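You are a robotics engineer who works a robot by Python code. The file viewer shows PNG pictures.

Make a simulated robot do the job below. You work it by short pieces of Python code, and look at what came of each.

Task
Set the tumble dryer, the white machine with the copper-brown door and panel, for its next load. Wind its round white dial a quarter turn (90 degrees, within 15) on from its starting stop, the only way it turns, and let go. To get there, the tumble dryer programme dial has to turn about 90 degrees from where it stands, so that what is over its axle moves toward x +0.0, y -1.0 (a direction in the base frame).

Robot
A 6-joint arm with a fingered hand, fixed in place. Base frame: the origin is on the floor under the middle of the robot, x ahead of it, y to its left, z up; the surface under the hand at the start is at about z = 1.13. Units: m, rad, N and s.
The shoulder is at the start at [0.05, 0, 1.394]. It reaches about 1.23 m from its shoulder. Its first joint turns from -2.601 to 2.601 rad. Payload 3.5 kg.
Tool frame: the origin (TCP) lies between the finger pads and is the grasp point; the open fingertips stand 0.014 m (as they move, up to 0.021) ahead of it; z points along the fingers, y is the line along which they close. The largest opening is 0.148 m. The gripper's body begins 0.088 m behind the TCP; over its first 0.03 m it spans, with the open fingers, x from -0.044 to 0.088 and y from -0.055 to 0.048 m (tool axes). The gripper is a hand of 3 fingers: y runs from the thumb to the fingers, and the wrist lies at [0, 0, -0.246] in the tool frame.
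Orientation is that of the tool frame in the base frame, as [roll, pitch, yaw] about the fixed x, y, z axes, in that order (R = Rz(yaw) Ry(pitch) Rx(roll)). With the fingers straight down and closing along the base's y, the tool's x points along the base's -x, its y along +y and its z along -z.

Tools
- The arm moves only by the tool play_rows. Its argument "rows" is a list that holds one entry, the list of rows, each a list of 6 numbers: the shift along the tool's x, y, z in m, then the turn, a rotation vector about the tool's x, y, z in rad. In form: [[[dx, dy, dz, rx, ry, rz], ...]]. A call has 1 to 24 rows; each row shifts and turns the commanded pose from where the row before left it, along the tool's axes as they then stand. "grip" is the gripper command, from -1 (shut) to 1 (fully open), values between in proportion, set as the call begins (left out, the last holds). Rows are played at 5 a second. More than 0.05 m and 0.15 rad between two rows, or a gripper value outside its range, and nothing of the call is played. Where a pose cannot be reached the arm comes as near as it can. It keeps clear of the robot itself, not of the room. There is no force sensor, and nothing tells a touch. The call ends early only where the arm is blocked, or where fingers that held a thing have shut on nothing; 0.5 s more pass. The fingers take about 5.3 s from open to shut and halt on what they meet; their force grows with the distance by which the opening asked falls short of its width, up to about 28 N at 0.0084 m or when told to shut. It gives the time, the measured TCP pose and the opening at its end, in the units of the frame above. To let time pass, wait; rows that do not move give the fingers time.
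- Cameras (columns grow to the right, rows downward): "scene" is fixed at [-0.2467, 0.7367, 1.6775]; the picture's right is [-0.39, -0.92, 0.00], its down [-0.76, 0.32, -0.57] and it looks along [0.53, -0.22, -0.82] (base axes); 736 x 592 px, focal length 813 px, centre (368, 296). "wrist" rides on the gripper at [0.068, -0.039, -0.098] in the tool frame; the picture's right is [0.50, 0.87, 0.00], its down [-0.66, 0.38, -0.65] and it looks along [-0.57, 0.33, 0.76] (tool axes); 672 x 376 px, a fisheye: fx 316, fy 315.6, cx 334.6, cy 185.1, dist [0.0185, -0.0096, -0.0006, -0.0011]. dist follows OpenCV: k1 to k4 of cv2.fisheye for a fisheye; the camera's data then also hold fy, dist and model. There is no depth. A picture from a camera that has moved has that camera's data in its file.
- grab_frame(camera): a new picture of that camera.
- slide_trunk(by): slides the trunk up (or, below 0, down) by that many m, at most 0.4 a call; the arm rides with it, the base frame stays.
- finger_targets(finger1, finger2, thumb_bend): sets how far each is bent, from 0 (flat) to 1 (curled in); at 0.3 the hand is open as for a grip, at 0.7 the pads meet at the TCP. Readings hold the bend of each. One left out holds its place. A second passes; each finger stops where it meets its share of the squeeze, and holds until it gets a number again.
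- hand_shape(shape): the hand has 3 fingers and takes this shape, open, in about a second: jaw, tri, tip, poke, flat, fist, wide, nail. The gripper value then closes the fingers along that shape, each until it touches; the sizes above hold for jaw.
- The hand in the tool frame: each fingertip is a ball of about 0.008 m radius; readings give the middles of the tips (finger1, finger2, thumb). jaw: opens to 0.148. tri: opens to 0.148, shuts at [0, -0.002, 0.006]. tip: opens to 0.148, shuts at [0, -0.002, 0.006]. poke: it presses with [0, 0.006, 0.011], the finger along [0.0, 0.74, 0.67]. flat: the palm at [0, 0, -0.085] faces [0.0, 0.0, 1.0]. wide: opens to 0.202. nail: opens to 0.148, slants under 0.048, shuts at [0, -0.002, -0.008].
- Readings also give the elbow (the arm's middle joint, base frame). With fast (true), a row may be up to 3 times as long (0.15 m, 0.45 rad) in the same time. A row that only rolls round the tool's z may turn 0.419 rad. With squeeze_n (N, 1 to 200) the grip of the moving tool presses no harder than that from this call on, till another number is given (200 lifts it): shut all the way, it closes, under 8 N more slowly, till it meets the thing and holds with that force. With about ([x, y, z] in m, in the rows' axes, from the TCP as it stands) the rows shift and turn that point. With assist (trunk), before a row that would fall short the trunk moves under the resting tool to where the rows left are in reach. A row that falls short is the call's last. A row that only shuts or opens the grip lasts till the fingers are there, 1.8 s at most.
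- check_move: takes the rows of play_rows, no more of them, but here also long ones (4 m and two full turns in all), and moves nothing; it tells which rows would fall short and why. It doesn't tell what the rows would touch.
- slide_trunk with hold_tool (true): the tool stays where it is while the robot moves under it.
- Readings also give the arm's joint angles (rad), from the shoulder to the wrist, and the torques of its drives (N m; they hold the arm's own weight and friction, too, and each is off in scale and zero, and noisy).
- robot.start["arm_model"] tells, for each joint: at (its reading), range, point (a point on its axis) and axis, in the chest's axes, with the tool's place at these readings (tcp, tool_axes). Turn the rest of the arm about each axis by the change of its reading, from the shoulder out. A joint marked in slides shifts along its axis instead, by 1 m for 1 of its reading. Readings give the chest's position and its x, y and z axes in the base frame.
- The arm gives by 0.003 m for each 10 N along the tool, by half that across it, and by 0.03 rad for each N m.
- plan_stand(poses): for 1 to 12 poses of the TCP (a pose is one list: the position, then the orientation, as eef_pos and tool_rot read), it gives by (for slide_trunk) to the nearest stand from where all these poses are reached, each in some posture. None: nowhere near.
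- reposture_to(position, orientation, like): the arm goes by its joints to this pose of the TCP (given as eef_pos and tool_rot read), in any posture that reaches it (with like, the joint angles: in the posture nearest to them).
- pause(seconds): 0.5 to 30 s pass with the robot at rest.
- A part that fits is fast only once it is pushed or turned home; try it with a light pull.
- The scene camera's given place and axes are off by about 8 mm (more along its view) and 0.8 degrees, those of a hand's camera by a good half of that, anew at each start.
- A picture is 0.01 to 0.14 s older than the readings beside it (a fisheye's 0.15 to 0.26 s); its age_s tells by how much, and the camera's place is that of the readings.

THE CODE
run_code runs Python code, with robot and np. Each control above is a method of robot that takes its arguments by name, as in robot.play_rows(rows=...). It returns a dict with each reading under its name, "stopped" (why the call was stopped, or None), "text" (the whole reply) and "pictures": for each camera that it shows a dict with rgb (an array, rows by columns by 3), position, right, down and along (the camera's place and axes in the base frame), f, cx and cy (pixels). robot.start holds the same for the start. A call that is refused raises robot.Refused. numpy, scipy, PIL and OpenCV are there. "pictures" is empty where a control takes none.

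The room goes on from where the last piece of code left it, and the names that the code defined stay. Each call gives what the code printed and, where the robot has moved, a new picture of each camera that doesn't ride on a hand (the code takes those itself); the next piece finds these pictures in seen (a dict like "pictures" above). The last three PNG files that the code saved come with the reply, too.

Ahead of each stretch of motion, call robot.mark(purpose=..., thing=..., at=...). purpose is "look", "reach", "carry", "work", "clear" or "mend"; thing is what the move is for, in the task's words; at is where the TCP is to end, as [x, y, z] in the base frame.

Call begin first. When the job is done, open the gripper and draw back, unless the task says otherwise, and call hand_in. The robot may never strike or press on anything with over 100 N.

Request:
begin()

```text
The code runs in /workdir/runs/start0.
time_s: 0.0
eef_pos: [0.2871, 0.5719, 1.1444]
tool_rot: [-3.139, 0.0, -3.141]
finger_gap: 0.1476
shape: jaw
bend: [0.3, 0.3, 0.3]
fingertips: [[0.0711, 0.041, 0.0061], [-0.0706, 0.0411, 0.0063], [-0.0001, -0.082, 0.0059]]
joint angles: [-1.176, 0.0, 0.089, 0.089, 0.0, -1.571, -0.393]
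joint torques: [-0.03, -0.19, -2.77, -1.52, -0.02, -0.03, -0.02]
elbow: [0.2482, 0.4767, 1.3941]
trunk travel left (down, up): [-0.909, 0.061]
chest position: [0.0009, 0.0024, 1.3932]
chest axes: [[1.0, -0.0002, -0.0006], [0.0002, 1.0, -0.0019], [0.0006, 0.0019, 1.0]]
at 0 s; pictures: scene
```

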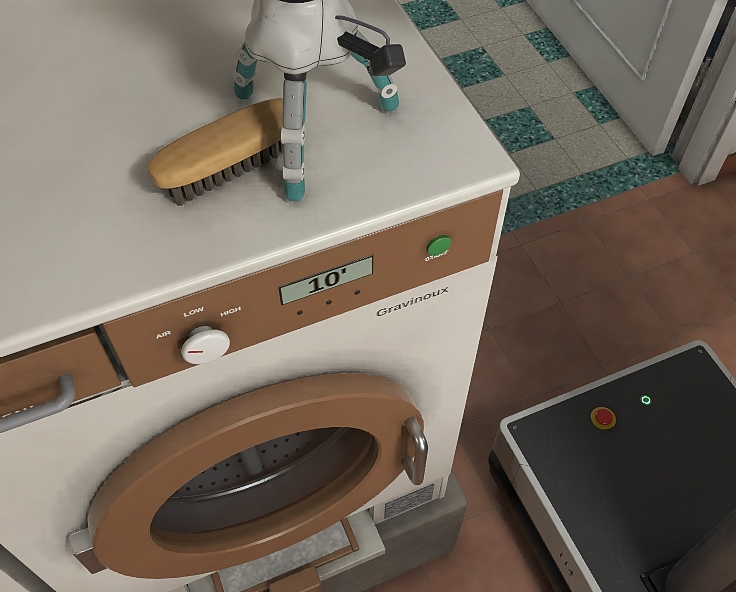

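```python
import json
from PIL import Image
s=robot.start
for k,v in s.items():
    if k not in('pictures',): print(k, v)
p=s['pictures']['scene']
print({k:v for k,v in p.items() if k!='rgb'})
w=robot.grab_frame(camera='wrist')
pw=w['pictures']['wrist']
print({k:v for k,v in pw.items() if k!='rgb'})
Image.fromarray(pw['rgb']).resize((1344,752),Image.LANCZOS).save('w0.png')
Image.fromarray(p['rgb']).crop((130,270,290,400)).resize((1120,910),Image.BICUBIC).save('s0.png')
Image.fromarray(p['rgb']).resize((1472,1184),Image.BICUBIC).save('s0f.png')
```

```text
stopped None
text time_s: 0.0
eef_pos: [0.2871, 0.5719, 1.1444]
tool_rot: [-3.139, 0.0, -3.141]
finger_gap: 0.1476
shape: jaw
bend: [0.3, 0.3, 0.3]
fingertips: [[0.0711, 0.041, 0.0061], [-0.0706, 0.0411, 0.0063], [-0.0001, -0.082, 0.0059]]
joint angles: [-1.176, 0.0, 0.089, 0.089, 0.0, -1.571, -0.393]
joint torques: [-0.03, -0.19, -2.77, -1.52, -0.02, -0.03, -0.02]
elbow: [0.2482, 0.4767, 1.3941]
trunk travel left (down, up): [-0.909, 0.061]
chest position: [0.0009, 0.0024, 1.3932]
chest axes: [[1.0, -0.0002, -0.0006], [0.0002, 1.0, -0.0019], [0.0006, 0.0019, 1.0]]
time_s 0.0
eef_pos [0.2871, 0.5719, 1.1444]
tool_rot [-3.139, 0.0, -3.141]
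finger_gap 0.1476
shape jaw
bend [0.3, 0.3, 0.3]
fingertips [[0.0711, 0.041, 0.0061], [-0.0706, 0.0411, 0.0063], [-0.0001, -0.082, 0.0059]]
joint angles [-1.176, 0.0, 0.089, 0.089, 0.0, -1.571, -0.393]
joint torques [-0.03, -0.19, -2.77, -1.52, -0.02, -0.03, -0.02]
elbow [0.2482, 0.4767, 1.3941]
trunk travel left (down, up) [-0.909, 0.061]
chest position [0.0009, 0.0024, 1.3932]
chest axes [[1.0, -0.0002, -0.0006], [0.0002, 1.0, -0.0019], [0.0006, 0.0019, 1.0]]
arm_model {'at': [-1.17722, 0.0, 0.08849, 0.08831, 0.0, -1.57097, -0.3934], 'range': [[-2.56563, 2.56563], [0.0, 0.0], [0.0, 0.27925], [0.0, 0.27925], [-2.86234, 2.86234], [-2.00713, 2.00713], [-3.00197, 3.00197]], 'point': [[0.0493, -0.0022, -0.1099], [0.0492, -0.0024, 0.0001], [0.2059, 0.3748, 0.0009], [0.2474, 0.4749, 0.0011], [0.2474, 0.4749, 0.0011], [0.2858, 0.5673, 0.0013], [0.2858, 0.5674, -0.0637]], 'axis': [[0.0006, 0.0019, -1.0], [0.0, 0.0, 0.0], [0.3835, 0.9235, 0.002], [0.3835, 0.9235, 0.002], [0.3835, 0.9235, 0.002], [0.9235, -0.3835, -0.0002], [0.0005, 0.0017, -1.0]], 'slides': [False, False, True, True, False, False, False], 'tcp': [0.2859, 0.5677, -0.2444], 'tool_axes': [[-1.0, 0.0001, -0.0005], [0.0001, 1.0, 0.0017], [0.0005, 0.0017, -1.0]]}
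{'position': array([-0.2467,  0.7367,  1.6775]), 'right': array([-0.3898, -0.9209,  0.    ]), 'down': array([-0.7557,  0.3199, -0.5715]), 'along': array([ 0.5263, -0.2228, -0.8206]), 'f': 813.3, 'cx': 368.0, 'cy': 296.0, 'age_s': 0.091}
{'position': array([0.2186, 0.5327, 1.2436]), 'right': array([-0.5001,  0.866 , -0.0021]), 'down': array([0.6553, 0.38  , 0.6528]), 'along': array([ 0.5661,  0.3251, -0.7575]), 'f': 316.0, 'cx': 334.6, 'cy': 185.1, 'fy': 315.6, 'dist': array([ 0.0185, -0.0096, -0.0006, -0.0011]), 'model': 'fisheye', 'age_s': 0.248}
at 0 s; pictures: w0.png, s0.png, s0f.png
```

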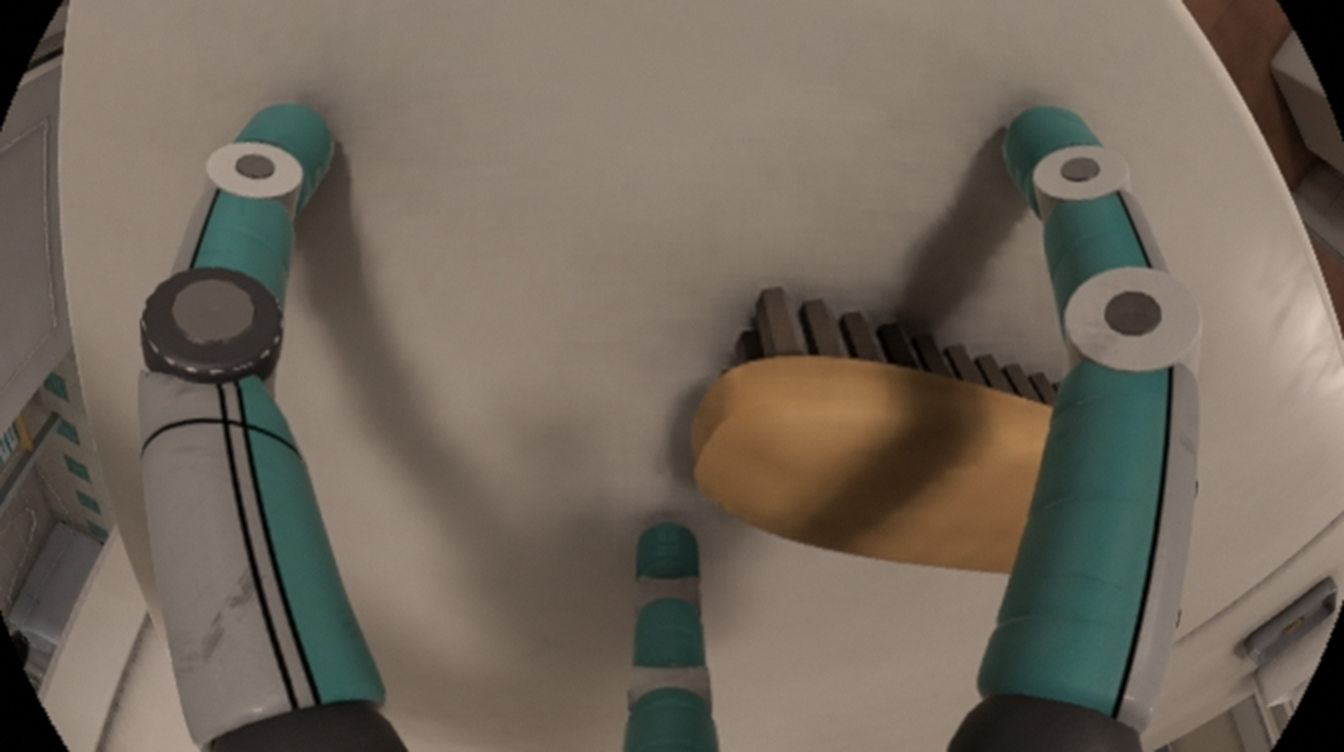

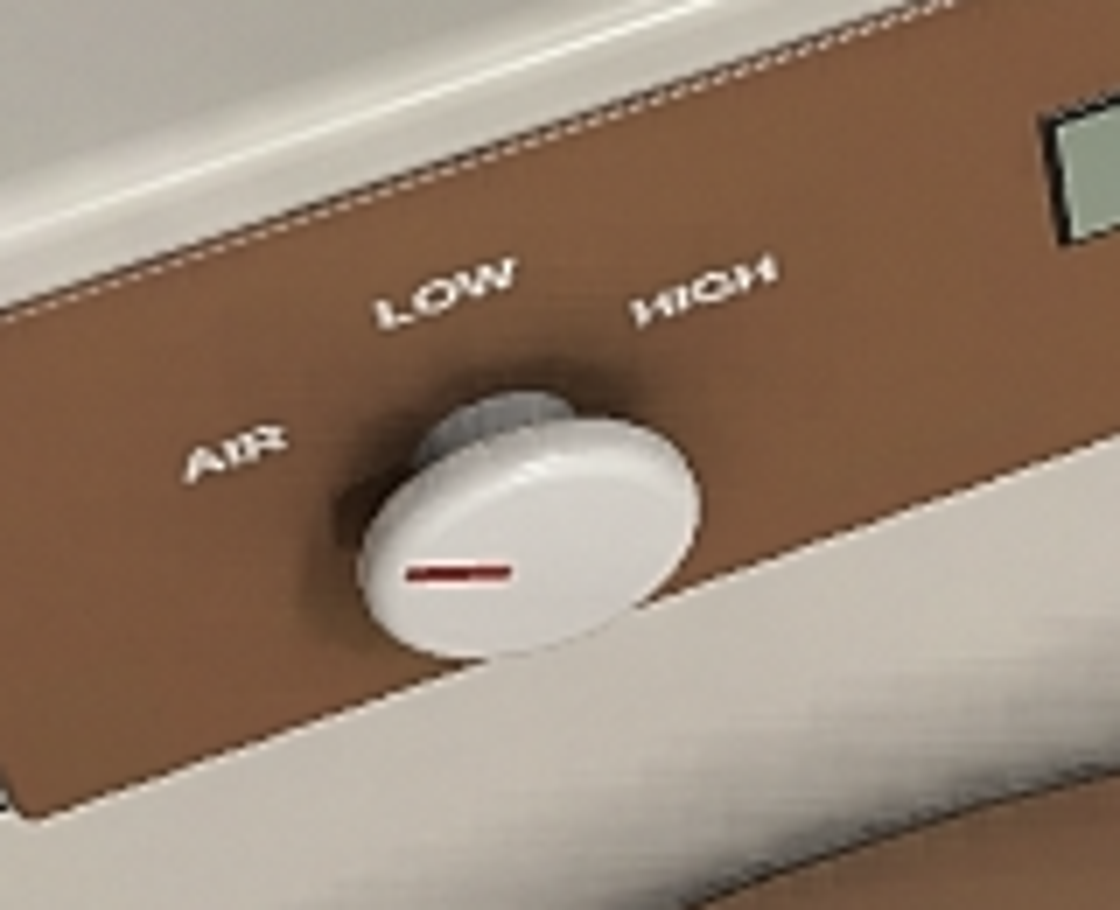

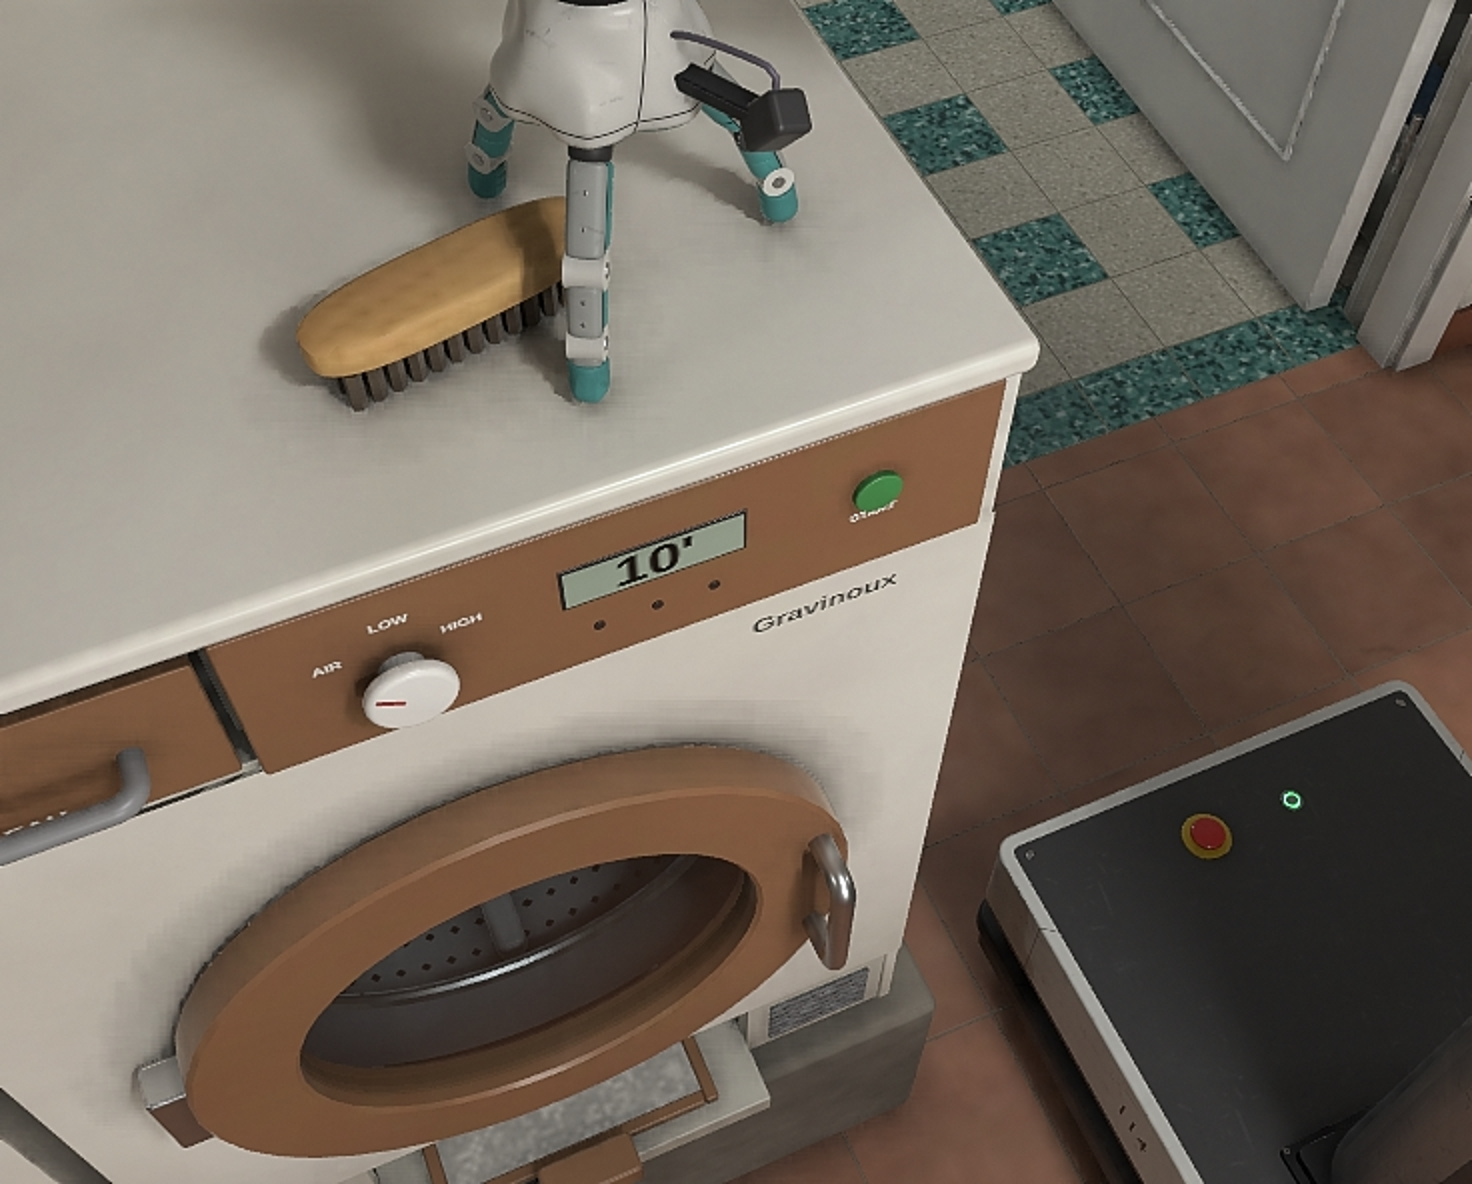

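```python
import cv2
from scipy.spatial.transform import Rotation as Rot
def ray(p,u,v):
    if p.get('model')=='fisheye':
        K=np.array([[p['f'],0,p['cx']],[0,p['fy'],p['cy']],[0,0,1]])
        x=(u-p['cx'])/p['f']; y=(v-p['cy'])/p['fy']
        td=np.hypot(x,y); t=td; k=p['dist']
        for i in range(30):
            t=td/(1+k[0]*t**2+k[1]*t**4+k[2]*t**6+k[3]*t**8)
        d=np.array([x/td*np.sin(t),y/td*np.sin(t),np.cos(t)])
    else:
        d=np.array([(u-p['cx'])/p['f'],(v-p['cy'])/p['f'],1])
    d=d[0]*p['right']+d[1]*p['down']+d[2]*p['along']
    return d/np.linalg.norm(d)
def proj(p,X):
    d=np.asarray(X)-p['position']
    x,y,z=d@p['right'],d@p['down'],d@p['along']
    if p.get('model')=='fisheye':
        r=np.hypot(x,y); t=np.arctan2(r,z); k=p['dist']
        td=t*(1+k[0]*t**2+k[1]*t**4+k[2]*t**6+k[3]*t**8)
        return np.stack([p['cx']+p['f']*td*x/r,p['cy']+p['fy']*td*y/r],-1)
    return np.stack([p['cx']+p['f']*x/z,p['cy']+p['f']*y/z],-1)
def hit(p,u,v,ax,val):
    d=ray(p,u,v); t=(val-p['position'][ax])/d[ax]; return p['position']+t*d
def tri(obs):
    A=np.zeros((3,3));b=np.zeros(3)
    for p_,u,v in obs:
        d=ray(p_,u,v);M=np.eye(3)-np.outer(d,d);A+=M;b+=M@p_['position']
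    X=np.linalg.solve(A,b)
    return X,[np.round(proj(p_,X)-[u,v],1) for p_,u,v in obs]
p0=p; pw0=pw
R0=Rot.from_euler('xyz',s['tool_rot']).as_matrix(); P0=np.array(s['eef_pos'])
for t in s['fingertips']:
    X=P0+R0@np.array(t); print(X,proj(p0,X)*2,proj(pw0,X)*2)
for z in (1.13,1.11,1.09):
    print(z)
    for uv in [(0,690),(500,525),(1025,350),(795,0),(355,408),(548,312)]:
        print(uv,hit(p0,uv[0]/2,uv[1]/2,2,z).round(4))
    for uv in [(62,200),(85,420),(1250,130),(1320,280),(775,290),(1040,375)]:
        print('w',uv,hit(pw0,uv[0]/2,uv[1]/2,2,z).round(4))
Image.fromarray(p['rgb']).crop((130,40,420,230)).resize((1450,950),Image.BICUBIC).save('s0.png')
```

```text
[0.21597572 0.6128419  1.13819372] [584.90850445 407.26079922] [1036.06306163  163.20653433]
[0.35767564 0.61302536 1.13799346] [484.91201079 204.18148126] [669.97315061 545.81289878]
[0.28724861 0.48988505 1.13871262] [776.04898003 227.1367528 ] [301.05932855 164.87502086]
1.13
(0, 690) [0.1741 0.8732 1.13  ]
(500, 525) [0.175  0.6664 1.13  ]
(1025, 350) [0.1772 0.4137 1.13  ]
(795, 0) [0.4568 0.4037 1.13  ]
(355, 408) [0.2625 0.7054 1.13  ]
(548, 312) [0.285  0.6067 1.13  ]
w (62, 200) [0.333  0.4102 1.13  ]
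w (85, 420) [0.4343 0.4049 1.13  ]
w (1250, 130) [0.1674 0.6641 1.13  ]
w (1320, 280) [0.1669 0.7415 1.13  ]
w (775, 290) [0.2721 0.5898 1.13  ]
w (1040, 375) [0.255  0.6685 1.13  ]
1.11
(0, 690) [0.1895 0.8782 1.11  ]
(500, 525) [0.1905 0.6638 1.11  ]
(1025, 350) [0.1927 0.4019 1.11  ]
(795, 0) [0.4825 0.3915 1.11  ]
(355, 408) [0.2811 0.7042 1.11  ]
(548, 312) [0.3045 0.602  1.11  ]
w (62, 200) [0.3531 0.3886 1.11  ]
w (85, 420) [0.4723 0.3824 1.11  ]
w (1250, 130) [0.1583 0.6872 1.11  ]
w (1320, 280) [0.1578 0.7782 1.11  ]
w (775, 290) [0.2816 0.5998 1.11  ]
w (1040, 375) [0.2614 0.6924 1.11  ]
1.09
(0, 690) [0.2048 0.8832 1.09  ]
(500, 525) [0.2059 0.6612 1.09  ]
(1025, 350) [0.2081 0.3901 1.09  ]
(795, 0) [0.5082 0.3793 1.09  ]
(355, 408) [0.2997 0.7031 1.09  ]
(548, 312) [0.3239 0.5972 1.09  ]
w (62, 200) [0.3733 0.3671 1.09  ]
w (85, 420) [0.5102 0.36   1.09  ]
w (1250, 130) [0.1493 0.7103 1.09  ]
w (1320, 280) [0.1487 0.815  1.09  ]
w (775, 290) [0.291  0.6099 1.09  ]
w (1040, 375) [0.2678 0.7163 1.09  ]
at 0 s; pictures: s0.png
```

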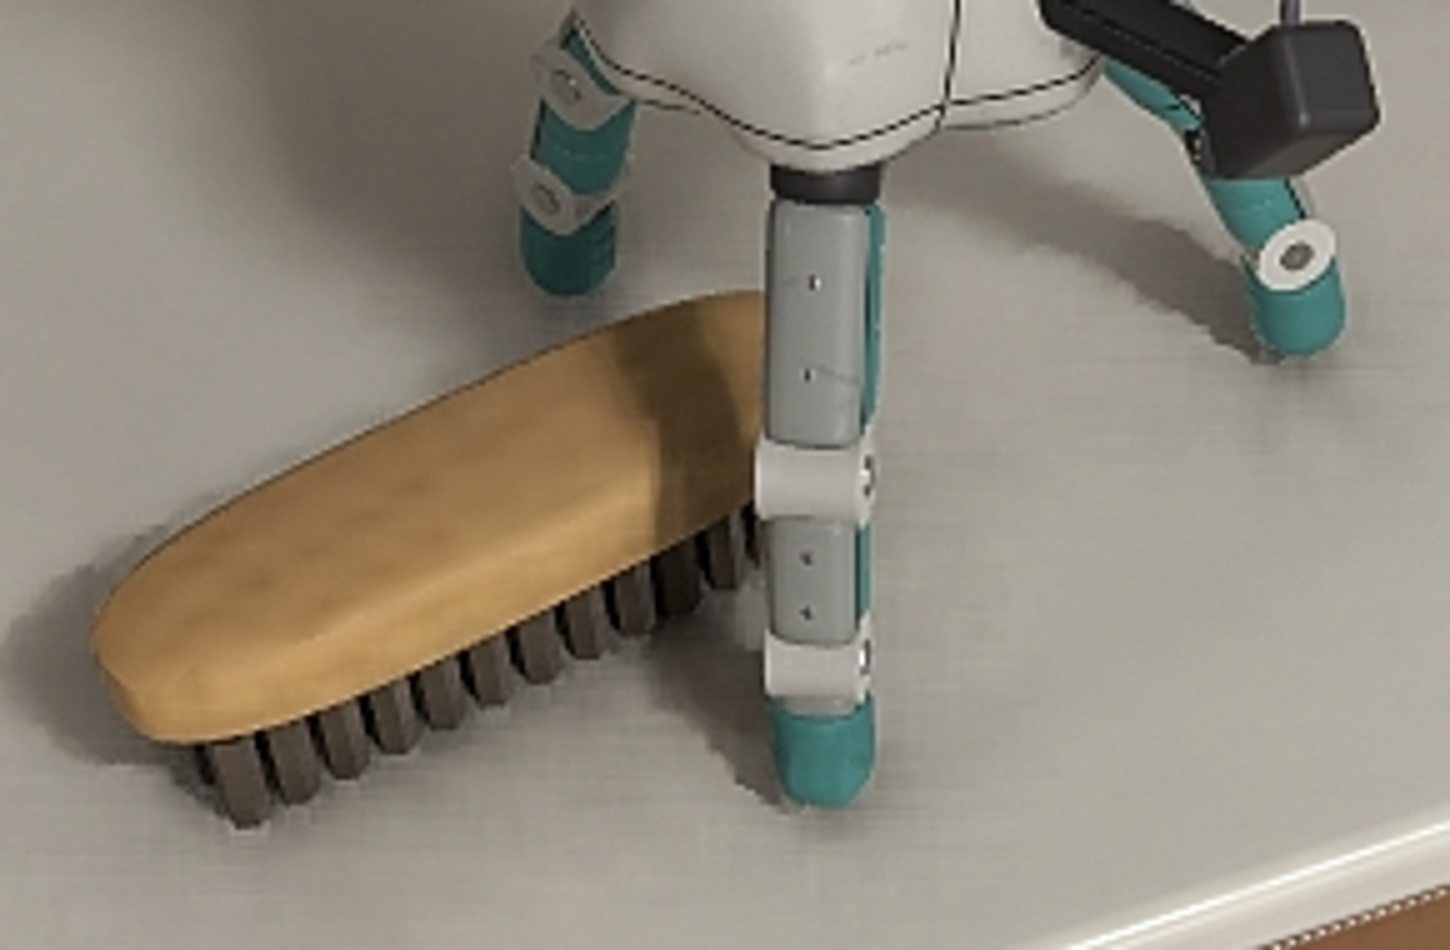

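```python
tips=[P0+R0@np.array(t) for t in s['fingertips']]
obs=[(130+825/5-.5,40+760/5-.5),(130+568/5-.5,40+250/5-.5),(130+1298/5-.5,40+310/5-.5)]
a=np.array([ray(p0,*o) for o in obs]); b=np.array([(t-p0['position'])/np.linalg.norm(t-p0['position']) for t in tips])
rv=np.cross(a,b).mean(0); Rc=Rot.from_rotvec(rv).as_matrix(); print(np.degrees(rv))
def corr(p):
    q=dict(p)
    for k in('right','down','along'): q[k]=Rc@p[k]
    return q
pc=corr(p0)
print([ (proj(pc,t)-o).round(1) for t,o in zip(tips,obs)])
for uv in [(0,690),(500,525),(1025,350),(795,0),(355,408),(548,312)]:
    print(uv,hit(pc,uv[0]/2,uv[1]/2,2,1.126).round(4))
c=lambda u,v:(130+u/7-.5,270+v/7-.5)
for x in (0.165,0.17,0.175):
    print(x,'panel')
    for n,uv in dict(low=c(447,293),air=c(235,452),high=c(705,290),top=c(480,160),bot=c(800,545),stemtop=c(490,395)).items():
        print(n,hit(pc,*uv,0,x).round(4))
for x in (0.135,0.14,0.145,0.15):
    print(x,[hit(pc,*uv,0,x).round(4) for uv in (c(537,558),c(408,575),c(510,572),c(360,580),c(700,505))])
print(robot.check_move(rows=[[[0,0,-0.03,0,0,0],[0,0,-0.025,0,0,0]]])['text'])
print(robot.check_move(rows=[[[0,0,0.02,0,0,0]]*8])['text'])
Rg=np.array([[0,0,-1],[0,1,0],[1,0,0]]).T
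print(robot.plan_stand(poses=[[0.09,0.71,1.07]+list(Rot.from_matrix(Rg).as_euler('xyz'))])['text'])
```

```text
[0.34564849 0.74553303 0.11164843]
[array([-0.8,  0.2]), array([0.4, 0.1]), array([ 0.5, -0.2])]
(0, 690) [0.1662 0.8772 1.126 ]
(500, 525) [0.1666 0.6707 1.126 ]
(1025, 350) [0.1681 0.4198 1.126 ]
(795, 0) [0.4414 0.4125 1.126 ]
(355, 408) [0.2529 0.7098 1.126 ]
(548, 312) [0.2747 0.6119 1.126 ]
0.165 panel
low [0.165  0.7277 1.0868]
air [0.165  0.7584 1.0687]
high [0.165  0.697  1.0691]
top [0.165  0.7191 1.1111]
bot [0.165  0.6932 1.0026]
stemtop [0.165  0.7265 1.0623]
0.17 panel
low [0.17   0.7276 1.0796]
air [0.17   0.7587 1.0613]
high [0.17   0.6965 1.0618]
top [0.17   0.7189 1.1042]
bot [0.17   0.6926 0.9944]
stemtop [0.17   0.7264 1.0548]
0.175 panel
low [0.175  0.7275 1.0725]
air [0.175  0.7589 1.0539]
high [0.175  0.696  1.0544]
top [0.175  0.7187 1.0974]
bot [0.175  0.6921 0.9862]
stemtop [0.175  0.7263 1.0473]
0.135 [array([0.135 , 0.728 , 1.0695]), array([0.135 , 0.7432, 1.0756]), array([0.135 , 0.7316, 1.0685]), array([0.135 , 0.7488, 1.0781]), array([0.135 , 0.7071, 1.0687])]
0.14 [array([0.14  , 0.7279, 1.0616]), array([0.14  , 0.7433, 1.0677]), array([0.14  , 0.7315, 1.0605]), array([0.14  , 0.7489, 1.0702]), array([0.14  , 0.7067, 1.0607])]
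0.145 [array([0.145 , 0.7278, 1.0536]), array([0.145 , 0.7434, 1.0598]), array([0.145 , 0.7315, 1.0526]), array([0.145 , 0.7491, 1.0624]), array([0.145 , 0.7063, 1.0527])]
0.15 [array([0.15  , 0.7276, 1.0456]), array([0.15  , 0.7435, 1.0519]), array([0.15  , 0.7314, 1.0446]), array([0.15  , 0.7493, 1.0545]), array([0.15  , 0.706 , 1.0448])]
would fall short: row 1, 2 (row 1: the arm can't take that pose from this posture; short by 0.03 m and 0.0 rad; no clear posture reaches the last pose from here; with assist the robot looks for a place from which the rows are in reach)
fingertips at the last pose, as now bent (base frame): [[0.216, 0.611, 1.197], [0.358, 0.611, 1.197], [0.287, 0.488, 1.197]]
would fall short: row 1, 2, 3, 4, 5, 6, 7, 8 (row 1: the arm can't take that pose from this posture; short by 0.02 m and 0.0 rad; no clear posture reaches the last pose from here; with assist the robot looks for a place from which the rows are in reach)
fingertips at the last pose, as now bent (base frame): [[0.216, 0.611, 0.982], [0.358, 0.611, 0.982], [0.287, 0.488, 0.982]]
by: None
at 0 s; pictures: scene
```

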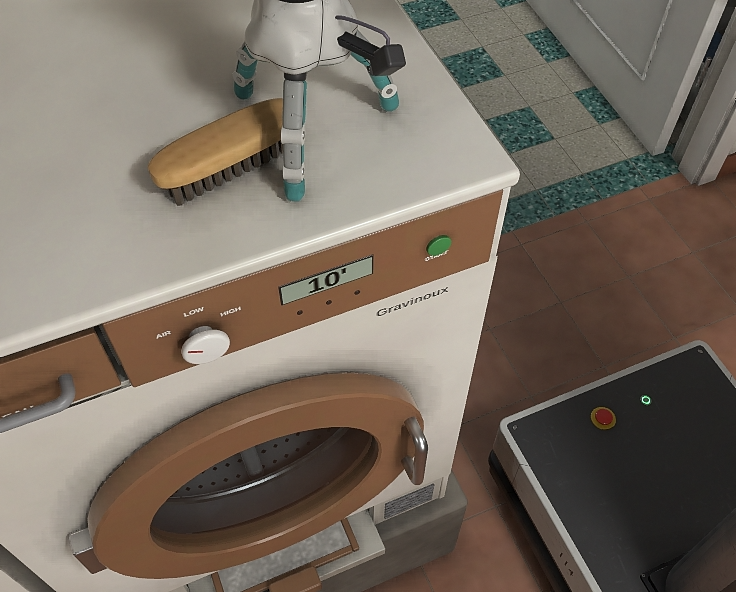

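```python
from scipy.optimize import least_squares
am=s['arm_model']
def fk(q,dz=0):
    R=np.eye(3);t=np.zeros(3)
    for i in range(7):
        a=np.array(am['axis'][i]);pt=np.array(am['point'][i]);d=q[i]-am['at'][i]
        if np.linalg.norm(a)<.5: continue
        if am['slides'][i]: Ri=np.eye(3);ti=a*d
        else: Ri=Rot.from_rotvec(a*d).as_matrix();ti=pt-Ri@pt
        t=R@ti+t;R=R@Ri
    C=np.array(s['chest axes']).T
    return C@(R@np.array(am['tcp'])+t)+np.array(s['chest position'])+[0,0,dz], C@R@np.array(am['tool_axes']).T
print(fk(s['joint angles']))
def ik(P,R,x0):
    def f(x):
        p_,r_=fk([x[0],0,x[1],x[1],x[2],x[3],x[4]],x[5])
        return np.r_[p_-P,0.3*Rot.from_matrix(r_@R.T).as_rotvec()]
    r=least_squares(f,x0);return r.x,r.cost
x=np.array([-1.176,.089,0,-1.571,-.393,0])
W0=P0+R0@[0,0,-0.25]
for t in np.linspace(0,1,7):
    R=Rot.from_rotvec([0,-np.pi/2*t,0]).as_matrix()@R0
    W=W0+(np.array([-0.17,0.728,W0[2]])-W0)*t
    x,cst=ik(W+R@[0,0,.25],R,x);print(t,x.round(3),cst)
for z in (1.03,1.05,1.07,1.094,1.394):
    print(z,robot.plan_stand(poses=[[0.1,0.728,z,0,np.pi/2,0]])['text'])
def rows_from(poses,P,R):
    out=[]
    for Pn,Rn in poses:
        out.append([float(v) for v in np.r_[R.T@(Pn-P),Rot.from_matrix(R.T@Rn).as_rotvec()]]);P,R=Pn,Rn
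    return out
poses=[]
for t in np.linspace(0,1,16)[1:]:
    R=Rot.from_rotvec([0,-np.pi/2*t,0]).as_matrix()@R0
    W=W0+(np.array([-0.17,0.728,W0[2]])-W0)*t
    poses.append((W+R@[0,0,.25],R))
print(robot.check_move(rows=[rows_from(poses,P0,R0)])['text'])
```

```text
(array([0.28792057, 0.57039009, 1.14754985]), array([[-9.99998480e-01,  1.92102130e-03, -1.11448273e-04],
       [ 1.91905719e-03,  1.00000141e+00, -2.27666535e-04],
       [ 1.11221175e-04, -2.27810823e-04, -1.00000352e+00]]))
0.0 [-1.179e+00  9.000e-02 -1.000e-03 -1.573e+00 -3.930e-01 -3.000e-03] 6.394474212886401e-23
0.16666666666666666 [-1.307  0.09  -0.254 -1.506 -0.256 -0.003] 3.583632921464349e-17
0.3333333333333333 [-1.433  0.095 -0.52  -1.504 -0.12  -0.003] 3.992397090639284e-17
0.5 [-1.553  0.105 -0.785 -1.561 -0.013 -0.002] 5.481644715234433e-31
0.6666666666666666 [-1.665e+00  1.200e-01 -1.045e+00 -1.655e+00  4.700e-02 -1.000e-03] 1.2723943117866645e-31
0.8333333333333333 [-1.767  0.138 -1.304 -1.763  0.051  0.   ] 4.0276046406381156e-17
1.0 [-1.859e+00  1.600e-01 -1.571e+00 -1.861e+00 -1.000e-03  1.000e-03] 1.399465963246715e-17
1.03 by: None
1.05 by: None
1.07 by: None
1.094 by: None
1.394 by: None
would fall short: row 12, 13, 14, 15 (row 12: the arm would meet the robot's body; short by 0.013 m and 0.035 rad; no clear posture reaches the last pose from here; with assist the robot looks for a place from which the rows are in reach)
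fingertips at the last pose, as now bent (base frame): [[0.086, 0.766, 1.327], [0.086, 0.765, 1.469], [0.085, 0.643, 1.398]]
at 0 s; pictures: scene
```

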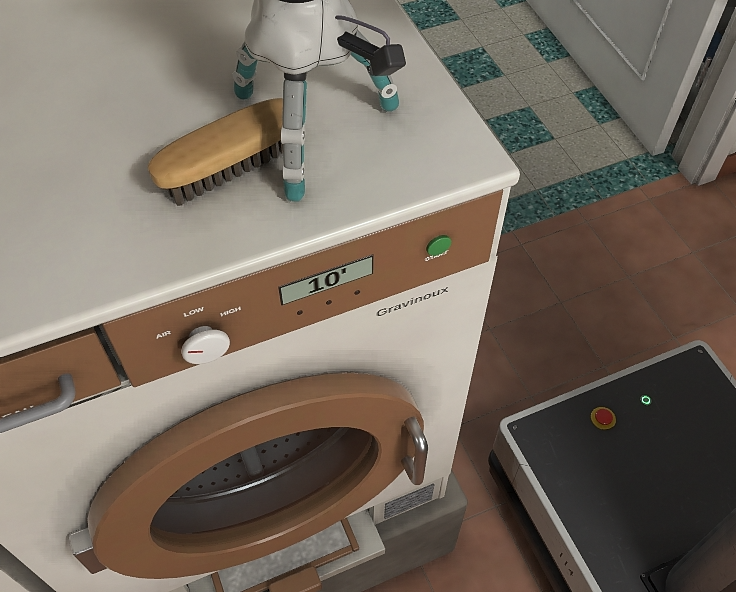

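```python
q0=np.array(s['joint angles'])
Pf0,Rf0=fk(q0)
def chk(x1,n=24,x0=np.array([-1.176,.089,0,-1.571,-.393])):
    poses=[];xs=[]
    for t in np.linspace(0,1,n+1)[1:]:
        x=x0+(np.array(x1)-x0)*t;xs.append(x)
        poses.append(fk([x[0],0,x[1],x[1],x[2],x[3],x[4]]))
    r=robot.check_move(rows=[rows_from(poses,Pf0,Rf0)])
    print(x1,r['text'].split('\n')[0]);return r
r=chk([-2.376,.16,0,-1.571,-.393])
print(r.keys())
chk([-1.176,.16,0,-2.0,-.393])
chk([-1.176,.16,-1.571,-2.0,0])
chk([-1.7,.16,-1.571,-1.7,0])
chk([-1.77,.15,-1.571,-1.77,0])
chk([-1.77,.25,-1.571,-1.77,0])
```

```text
[-2.376, 0.16, 0, -1.571, -0.393] would fall short: row 12, 13, 14, 15, 16, 17, 18, 19, 20, 21, 22, 23, 24 (row 12: the arm would meet the robot's body; short by 0.023 m and 0.035 rad; no clear posture reaches the last pose from here; with assist the robot looks for a place from which the rows are in reach)
dict_keys(['stopped', 'text', 'would fall short', 'fingertips at the last pose, as now bent (base frame)', 'pictures'])
[-1.176, 0.16, 0, -2.0, -0.393] every row is in reach
[-1.176, 0.16, -1.571, -2.0, 0] every row is in reach
[-1.7, 0.16, -1.571, -1.7, 0] every row is in reach
[-1.77, 0.15, -1.571, -1.77, 0] would fall short: row 23, 24 (row 23: the arm would meet the robot's body; short by 0.003 m and 0.0 rad; no clear posture reaches the last pose from here; with assist the robot looks for a place from which the rows are in reach)
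[-1.77, 0.25, -1.571, -1.77, 0] would fall short: row 24 (row 24: the arm would meet the robot's body; short by 0.032 m and 0.07 rad; no clear posture reaches the last pose from here; with assist the robot looks for a place from which the rows are in reach)
at 0 s; pictures: scene
```

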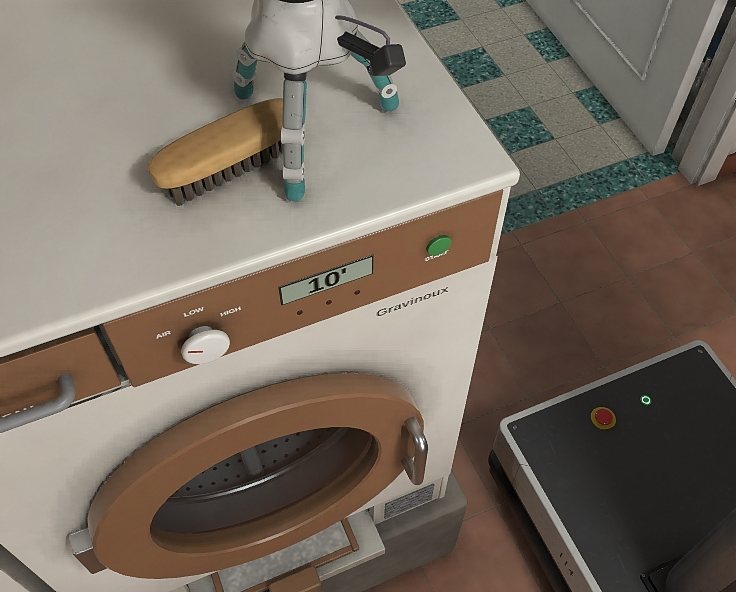

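```python
import warnings; warnings.filterwarnings('ignore')
for x in (0.11,0.12,0.13,0.14,0.15,0.16,0.17,0.18,0.2):
    print(x,robot.plan_stand(poses=[[x,0.728,1.05,0,np.pi/2,0]])['text'])
def chk2(xa,xb,n=20):
    x0=np.array([-1.176,.089,0,-1.571,-.393]);xa=np.array(xa);xb=np.array(xb)
    xs=[x0+(xa-x0)*t for t in (.25,.5,.75,1)]+[xa+(xb-xa)*t for t in np.linspace(0,1,n+1)[1:]]
    poses=[fk([x[0],0,x[1],x[1],x[2],x[3],x[4]]) for x in xs]
    r=robot.check_move(rows=[rows_from(poses,Pf0,Rf0)])
    print(r['text'].split('\n')[0]); print({i+1:round(x[0],3) for i,x in enumerate(xs)})
chk2([-1.7,.15,-1.571,-1.7,0],[-1.8,.15,-1.571,-1.8,0])
chk2([-1.7,.15,0,-1.571,0],[-1.8,.15,0,-1.571,0])
chk2([-1.7,.22,0,-1.571,0],[-1.8,.22,0,-1.571,0])
```

```text
0.11 by: None
0.12 by: None
0.13 by: None
0.14 by: None
0.15 by: None
0.16 by: None
0.17 by: None
0.18 by: None
0.2 by: None
would fall short: row 1, 2, 3, 4, 5, 6, 7, 8, 9, 10, 11, 12, 13, 14, 15, 16, 17, 18, 19, 20, 21, 22, 23, 24 (row 1: the arm can't take that pose from this posture; short by 0.034 m and 0.367 rad; no clear posture reaches the last pose from here; with assist the robot looks for a place from which the rows are in reach)
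{1: np.float64(-1.307), 2: np.float64(-1.438), 3: np.float64(-1.569), 4: np.float64(-1.7), 5: np.float64(-1.705), 6: np.float64(-1.71), 7: np.float64(-1.715), 8: np.float64(-1.72), 9: np.float64(-1.725), 10: np.float64(-1.73), 11: np.float64(-1.735), 12: np.float64(-1.74), 13: np.float64(-1.745), 14: np.float64(-1.75), 15: np.float64(-1.755), 16: np.float64(-1.76), 17: np.float64(-1.765), 18: np.float64(-1.77), 19: np.float64(-1.775), 20: np.float64(-1.78), 21: np.float64(-1.785), 22: np.float64(-1.79), 23: np.float64(-1.795), 24: np.float64(-1.8)}
would fall short: row 14, 15, 16, 17, 18, 19, 20, 21, 22, 23, 24 (row 14: the arm would meet the robot's body; short by 0.005 m and 0.0 rad; no clear posture reaches the last pose from here; with assist the robot looks for a place from which the rows are in reach)
{1: np.float64(-1.307), 2: np.float64(-1.438), 3: np.float64(-1.569), 4: np.float64(-1.7), 5: np.float64(-1.705), 6: np.float64(-1.71), 7: np.float64(-1.715), 8: np.float64(-1.72), 9: np.float64(-1.725), 10: np.float64(-1.73), 11: np.float64(-1.735), 12: np.float64(-1.74), 13: np.float64(-1.745), 14: np.float64(-1.75), 15: np.float64(-1.755), 16: np.float64(-1.76), 17: np.float64(-1.765), 18: np.float64(-1.77), 19: np.float64(-1.775), 20: np.float64(-1.78), 21: np.float64(-1.785), 22: np.float64(-1.79), 23: np.float64(-1.795), 24: np.float64(-1.8)}
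would fall short: row 14, 15, 16, 17, 18, 19, 20, 21, 22, 23, 24 (row 14: the arm would meet the robot's body; short by 0.006 m and 0.0 rad; no clear posture reaches the last pose from here; with assist the robot looks for a place from which the rows are in reach)
{1: np.float64(-1.307), 2: np.float64(-1.438), 3: np.float64(-1.569), 4: np.float64(-1.7), 5: np.float64(-1.705), 6: np.float64(-1.71), 7: np.float64(-1.715), 8: np.float64(-1.72), 9: np.float64(-1.725), 10: np.float64(-1.73), 11: np.float64(-1.735), 12: np.float64(-1.74), 13: np.float64(-1.745), 14: np.float64(-1.75), 15: np.float64(-1.755), 16: np.float64(-1.76), 17: np.float64(-1.765), 18: np.float64(-1.77), 19: np.float64(-1.775), 20: np.float64(-1.78), 21: np.float64(-1.785), 22: np.float64(-1.79), 23: np.float64(-1.795), 24: np.float64(-1.8)}
at 0 s; pictures: scene
```

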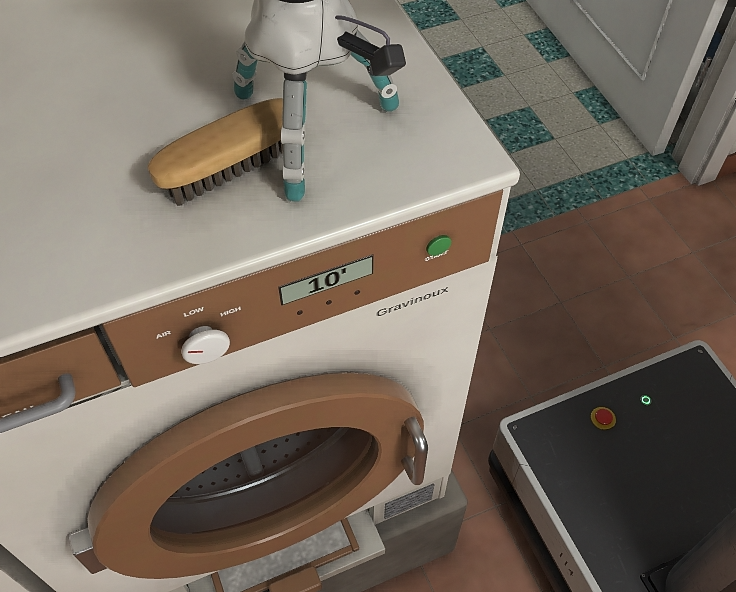

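```python
def pose6(P,R): return [float(v) for v in np.r_[P,Rot.from_matrix(R).as_euler('xyz')]]
for dz in (0,-0.1,-0.2,-0.3,-0.34,-0.35,-0.5):
    print(dz,[ (j,robot.plan_stand(poses=[pose6(*fk([j,0,.15,.15,-1.3,-1.6,0],dz))])['text']) for j in (-1.6,-1.7,-1.73,-1.76,-1.8,-1.9)])
```

```text
0 [(-1.6, 'by: 0.0'), (-1.7, 'by: 0.0'), (-1.73, 'by: 0.0'), (-1.76, 'by: None'), (-1.8, 'by: None'), (-1.9, 'by: None')]
-0.1 [(-1.6, 'by: -0.1'), (-1.7, 'by: -0.1'), (-1.73, 'by: -0.1'), (-1.76, 'by: None'), (-1.8, 'by: None'), (-1.9, 'by: None')]
-0.2 [(-1.6, 'by: -0.2'), (-1.7, 'by: -0.2'), (-1.73, 'by: -0.2'), (-1.76, 'by: None'), (-1.8, 'by: None'), (-1.9, 'by: None')]
-0.3 [(-1.6, 'by: -0.3'), (-1.7, 'by: -0.3'), (-1.73, 'by: -0.3'), (-1.76, 'by: None'), (-1.8, 'by: None'), (-1.9, 'by: None')]
-0.34 [(-1.6, 'by: None'), (-1.7, 'by: None'), (-1.73, 'by: None'), (-1.76, 'by: None'), (-1.8, 'by: None'), (-1.9, 'by: None')]
-0.35 [(-1.6, 'by: None'), (-1.7, 'by: None'), (-1.73, 'by: None'), (-1.76, 'by: None'), (-1.8, 'by: None'), (-1.9, 'by: None')]
-0.5 [(-1.6, 'by: -0.5'), (-1.7, 'by: -0.5'), (-1.73, 'by: -0.5'), (-1.76, 'by: None'), (-1.8, 'by: None'), (-1.9, 'by: None')]
at 0 s; pictures: scene
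```

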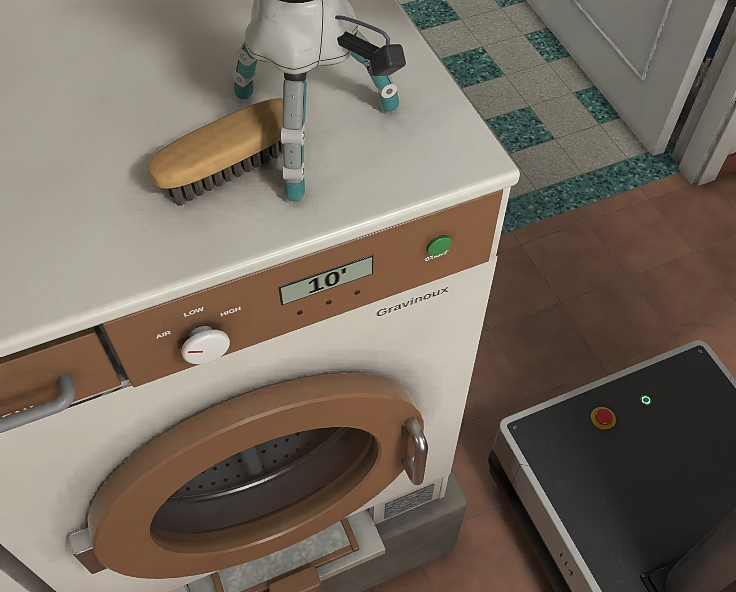

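```python
from scipy.spatial.transform import Slerp
wl=np.array([0,0,-0.2457]); X=np.array([1.,0,0])
def pinch_pose(C,phi,zw,c=np.array([0,0.017,0.012])):
    v=c-wl;L=np.linalg.norm(v);g=np.arctan2(v[1],v[2])
    u=np.array([0,np.sin(phi),np.cos(phi)])
    al=np.arcsin((zw-C[2])/(L*np.cos(phi)))+g
    R=np.c_[np.cross(u,X),np.sin(al)*X+np.cos(al)*u,np.cos(al)*X-np.sin(al)*u]
    return np.array(C)-R@c,R
C=np.array([0.151,0.728,1.051]); zw=1.186
x=np.array([-1.66,.2,-1,-2,0,-.2])
for ph in np.linspace(45,-45,7):
    P,R=pinch_pose(C,np.radians(ph),zw); x,cst=ik(P,R,x); print(ph,x.round(3),(P+R@wl).round(3),np.degrees(np.arccos(R[0,2])).round(1))
```

```text
45.0 [-1.655  0.213 -0.805 -2.219  1.084 -0.207] [-0.023  0.863  1.186] 51.4
30.0 [-1.701  0.186 -0.895 -2.007  1.245 -0.207] [-0.055  0.806  1.186] 40.9
15.0 [-1.722  0.166 -0.93  -1.847  1.45  -0.207] [-0.066  0.764  1.186] 36.5
0.0 [-1.733  0.149 -0.949 -1.703  1.665 -0.207] [-0.069  0.728  1.186] 35.3
-15.0 [-1.738  0.131 -0.958 -1.552  1.88  -0.207] [-0.066  0.692  1.186] 36.5
-30.0 [-1.731  0.109 -0.953 -1.367  2.08  -0.207] [-0.055  0.65   1.186] 40.9
-45.0 [-1.694  0.079 -0.893 -1.078  2.22  -0.207] [-0.023  0.593  1.186] 51.4
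at 0 s; pictures: none, as the robot has not moved
```

```python
def Rpinch(phi,al):
    u=np.array([0,np.sin(phi),np.cos(phi)])
    return np.c_[np.cross(u,X),np.sin(al)*X+np.cos(al)*u,np.cos(al)*X-np.sin(al)*u]
cpre=np.array([0,0.023,0.012])
for ph,al in [(24,46),(25,46),(25,48),(26,44),(27,44)]:
    R=Rpinch(np.radians(ph),np.radians(al));P=np.array([0.112,0.722,1.05])-R@cpre
    print(ph,al,ik(P,R,np.array([-1.66,.2,-1,-2,1,-.2]))[0].round(3),(P+R@wl).round(3))
Rpre=Rpinch(np.radians(24),np.radians(46));Wpre=np.array([0.112,0.722,1.05])-Rpre@cpre+Rpre@wl
def path1(P,R,n=20):
    W=P+R@wl;We=np.r_[Wpre[:2],W[2]];sl=Slerp([0,1],Rot.from_matrix([R,Rpre]));out=[]
    for t in np.linspace(0,1,n+1)[1:]:
        e=t*t*(3-2*t);Rn=sl(e).as_matrix();out.append((W+(We-W)*e-Rn@wl,Rn))
    return out
ps=path1(P0+[0,0,.057],R0)
for i,(P,R) in enumerate(ps):
    r=max(.047,.082-(i+1)*.2*.014)
    print(i,[(P+R@[r*np.cos(a),r*np.sin(a),.006+(.082-r)*.2]).round(3) for a in np.radians([30,150,-90])])
rw=rows_from(path1(P0,R0),P0,R0);print(np.linalg.norm(np.array(rw)[:,:3],axis=1).max(),np.linalg.norm(np.array(rw)[:,3:],axis=1).max())
print(robot.check_move(rows=[rw])['text'])
print('door top',hit(pc,345,372,0,.168),hit(pc,260,385,0,.168),'handle',hit(pc,65,378,0,.168))
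```

```text
24 46 [-1.738  0.181 -0.769 -1.987  1.396 -0.189] [-0.084  0.791  1.205]
25 46 [-1.738  0.182 -0.772 -1.999  1.383 -0.19 ] [-0.084  0.794  1.204]
25 48 [-1.73   0.183 -0.737 -2.     1.392 -0.184] [-0.078  0.796  1.21 ]
26 44 [-1.745  0.183 -0.81  -2.009  1.359 -0.197] [-0.089  0.793  1.196]
27 44 [-1.744  0.184 -0.813 -2.021  1.345 -0.198] [-0.089  0.796  1.195]
0 [array([0.218, 0.614, 1.194]), array([0.355, 0.613, 1.195]), array([0.285, 0.495, 1.195])]
1 [array([0.218, 0.62 , 1.193]), array([0.35 , 0.616, 1.196]), array([0.28 , 0.503, 1.194])]
2 [array([0.218, 0.631, 1.191]), array([0.345, 0.62 , 1.198]), array([0.273, 0.515, 1.193])]
3 [array([0.216, 0.644, 1.19 ]), array([0.337, 0.627, 1.201]), array([0.263, 0.53 , 1.192])]
4 [array([0.215, 0.659, 1.189]), array([0.329, 0.635, 1.205]), array([0.251, 0.547, 1.192])]
5 [array([0.212, 0.674, 1.19 ]), array([0.319, 0.643, 1.21 ]), array([0.239, 0.565, 1.192])]
6 [array([0.21 , 0.69 , 1.191]), array([0.307, 0.65 , 1.216]), array([0.226, 0.583, 1.193])]
7 [array([0.206, 0.704, 1.195]), array([0.294, 0.658, 1.223]), array([0.212, 0.601, 1.195])]
8 [array([0.202, 0.717, 1.2  ]), array([0.279, 0.665, 1.231]), array([0.198, 0.619, 1.198])]
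9 [array([0.196, 0.728, 1.206]), array([0.262, 0.67 , 1.239]), array([0.184, 0.635, 1.202])]
10 [array([0.19 , 0.736, 1.214]), array([0.244, 0.675, 1.248]), array([0.17 , 0.65 , 1.207])]
11 [array([0.181, 0.742, 1.223]), array([0.225, 0.679, 1.257]), array([0.155, 0.663, 1.213])]
12 [array([0.171, 0.747, 1.232]), array([0.206, 0.682, 1.266]), array([0.14 , 0.673, 1.219])]
13 [array([0.16 , 0.752, 1.241]), array([0.187, 0.683, 1.276]), array([0.123, 0.681, 1.226])]
14 [array([0.149, 0.755, 1.25 ]), array([0.168, 0.684, 1.285]), array([0.108, 0.687, 1.231])]
15 [array([0.138, 0.757, 1.259]), array([0.151, 0.684, 1.293]), array([0.093, 0.693, 1.237])]
16 [array([0.128, 0.758, 1.266]), array([0.136, 0.685, 1.3  ]), array([0.081, 0.697, 1.241])]
17 [array([0.12 , 0.759, 1.271]), array([0.124, 0.685, 1.304]), array([0.071, 0.7  , 1.244])]
18 [array([0.115, 0.759, 1.274]), array([0.116, 0.685, 1.308]), array([0.065, 0.701, 1.247])]
19 [array([0.113, 0.759, 1.275]), array([0.113, 0.685, 1.309]), array([0.062, 0.702, 1.247])]
0.01878568467995264 0.11974077890604429
every row is in reach
fingertips at the last pose, as now bent (base frame): [[0.121, 0.791, 1.226], [0.12, 0.662, 1.283], [0.032, 0.692, 1.176]]
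door top [0.168      0.5904548  0.87560715] [0.168      0.68596931 0.91495213] handle [0.168      0.84969789 1.04861458]
at 0 s; pictures: scene
```

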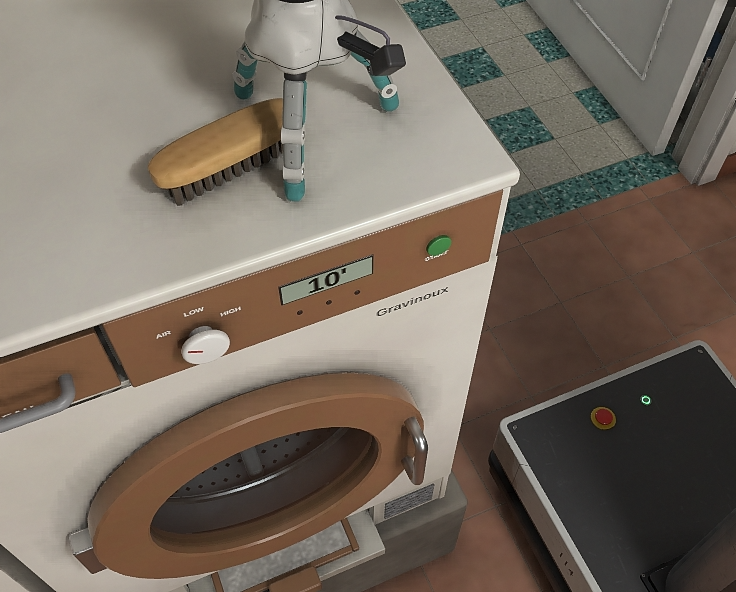

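```python
def PR(r): return np.array(r['eef_pos']),Rot.from_euler('xyz',r['tool_rot']).as_matrix()
robot.mark(purpose='reach',thing='tumble dryer programme dial',at=[0.135,0.727,1.045])
r1=robot.slide_trunk(by=0.057);print(r1['text'])
P1,R1=PR(r1)
assert P1[2]>1.197
s1=robot.grab_frame(camera='scene')['pictures']['scene'];w1=robot.grab_frame(camera='wrist')['pictures']['wrist']
ps=path1(P1,R1,18);rw=rows_from(ps,P1,R1)
ck=robot.check_move(rows=[rw]);print(ck['text'])
if ck['text'].startswith('every'):
    r2=robot.play_rows(rows=[rw],grip=0.05);print(r2['text'])
    Pc,Rcmd=ps[-1]
    w2=robot.grab_frame(camera='wrist')['pictures']['wrist'];s2=robot.grab_frame(camera='scene')['pictures']['scene']
    Image.fromarray(w2['rgb']).resize((1344,752),Image.LANCZOS).save('w2.png')
    print(pose6(Pc,Rcmd))
Image.fromarray(w1['rgb']).resize((1344,752),Image.LANCZOS).save('w1.png')
```

```text
time_s: 1.2
eef_pos: [0.2856, 0.5695, 1.2053]
tool_rot: [-3.139, 0.0, -3.141]
finger_gap: 0.1476
shape: jaw
bend: [0.3, 0.3, 0.3]
fingertips: [[0.0711, 0.041, 0.0061], [-0.0706, 0.0411, 0.0063], [-0.0001, -0.082, 0.0059]]
joint angles: [-1.178, 0.0, 0.089, 0.089, 0.0, -1.573, -0.393]
joint torques: [0.04, -0.12, -0.4, -0.04, -0.01, 0.0, 0.0]
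elbow: [0.2473, 0.48, 1.4528]
trunk travel left (down, up): [-0.966, 0.004]
chest position: [0.0003, 0.0005, 1.4509]
chest axes: [[1.0, 0.0, 0.0], [0.0, 1.0, -0.0002], [0.0, 0.0002, 1.0]]
every row is in reach
fingertips at the last pose, as now bent (base frame): [[0.122, 0.794, 1.283], [0.122, 0.664, 1.34], [0.033, 0.694, 1.234]]
time_s: 5.2
eef_pos: [0.0888, 0.7199, 1.2886]
tool_rot: [2.368, 0.418, 1.57]
finger_gap: 0.0773
shape: jaw
bend: [0.49, 0.49, 0.49]
fingertips: [[0.0403, 0.0242, 0.0052], [-0.0392, 0.0227, 0.0055], [-0.0002, -0.0471, 0.0063]]
joint angles: [-1.738, 0.0, 0.182, 0.182, -0.775, -1.986, 1.395]
joint torques: [0.67, -0.15, -0.39, -0.16, -0.6, -0.3, -0.05]
elbow: [-0.0682, 0.6901, 1.4493]
joints allow a turn about the tool's z of: [1.571, -4.363]
trunk travel left (down, up): [-0.966, 0.004]
chest position: [-0.0001, 0.0003, 1.4504]
chest axes: [[1.0, 0.0, 0.0], [0.0, 1.0, -0.0004], [0.0, 0.0004, 1.0]]
[0.08711928414670309, 0.7190124929526917, 1.2895375157561726, 2.373647782712288, 0.41887902047863923, 1.5707963267948961]
at 5 s; pictures: scene, w2.png, w1.png
```

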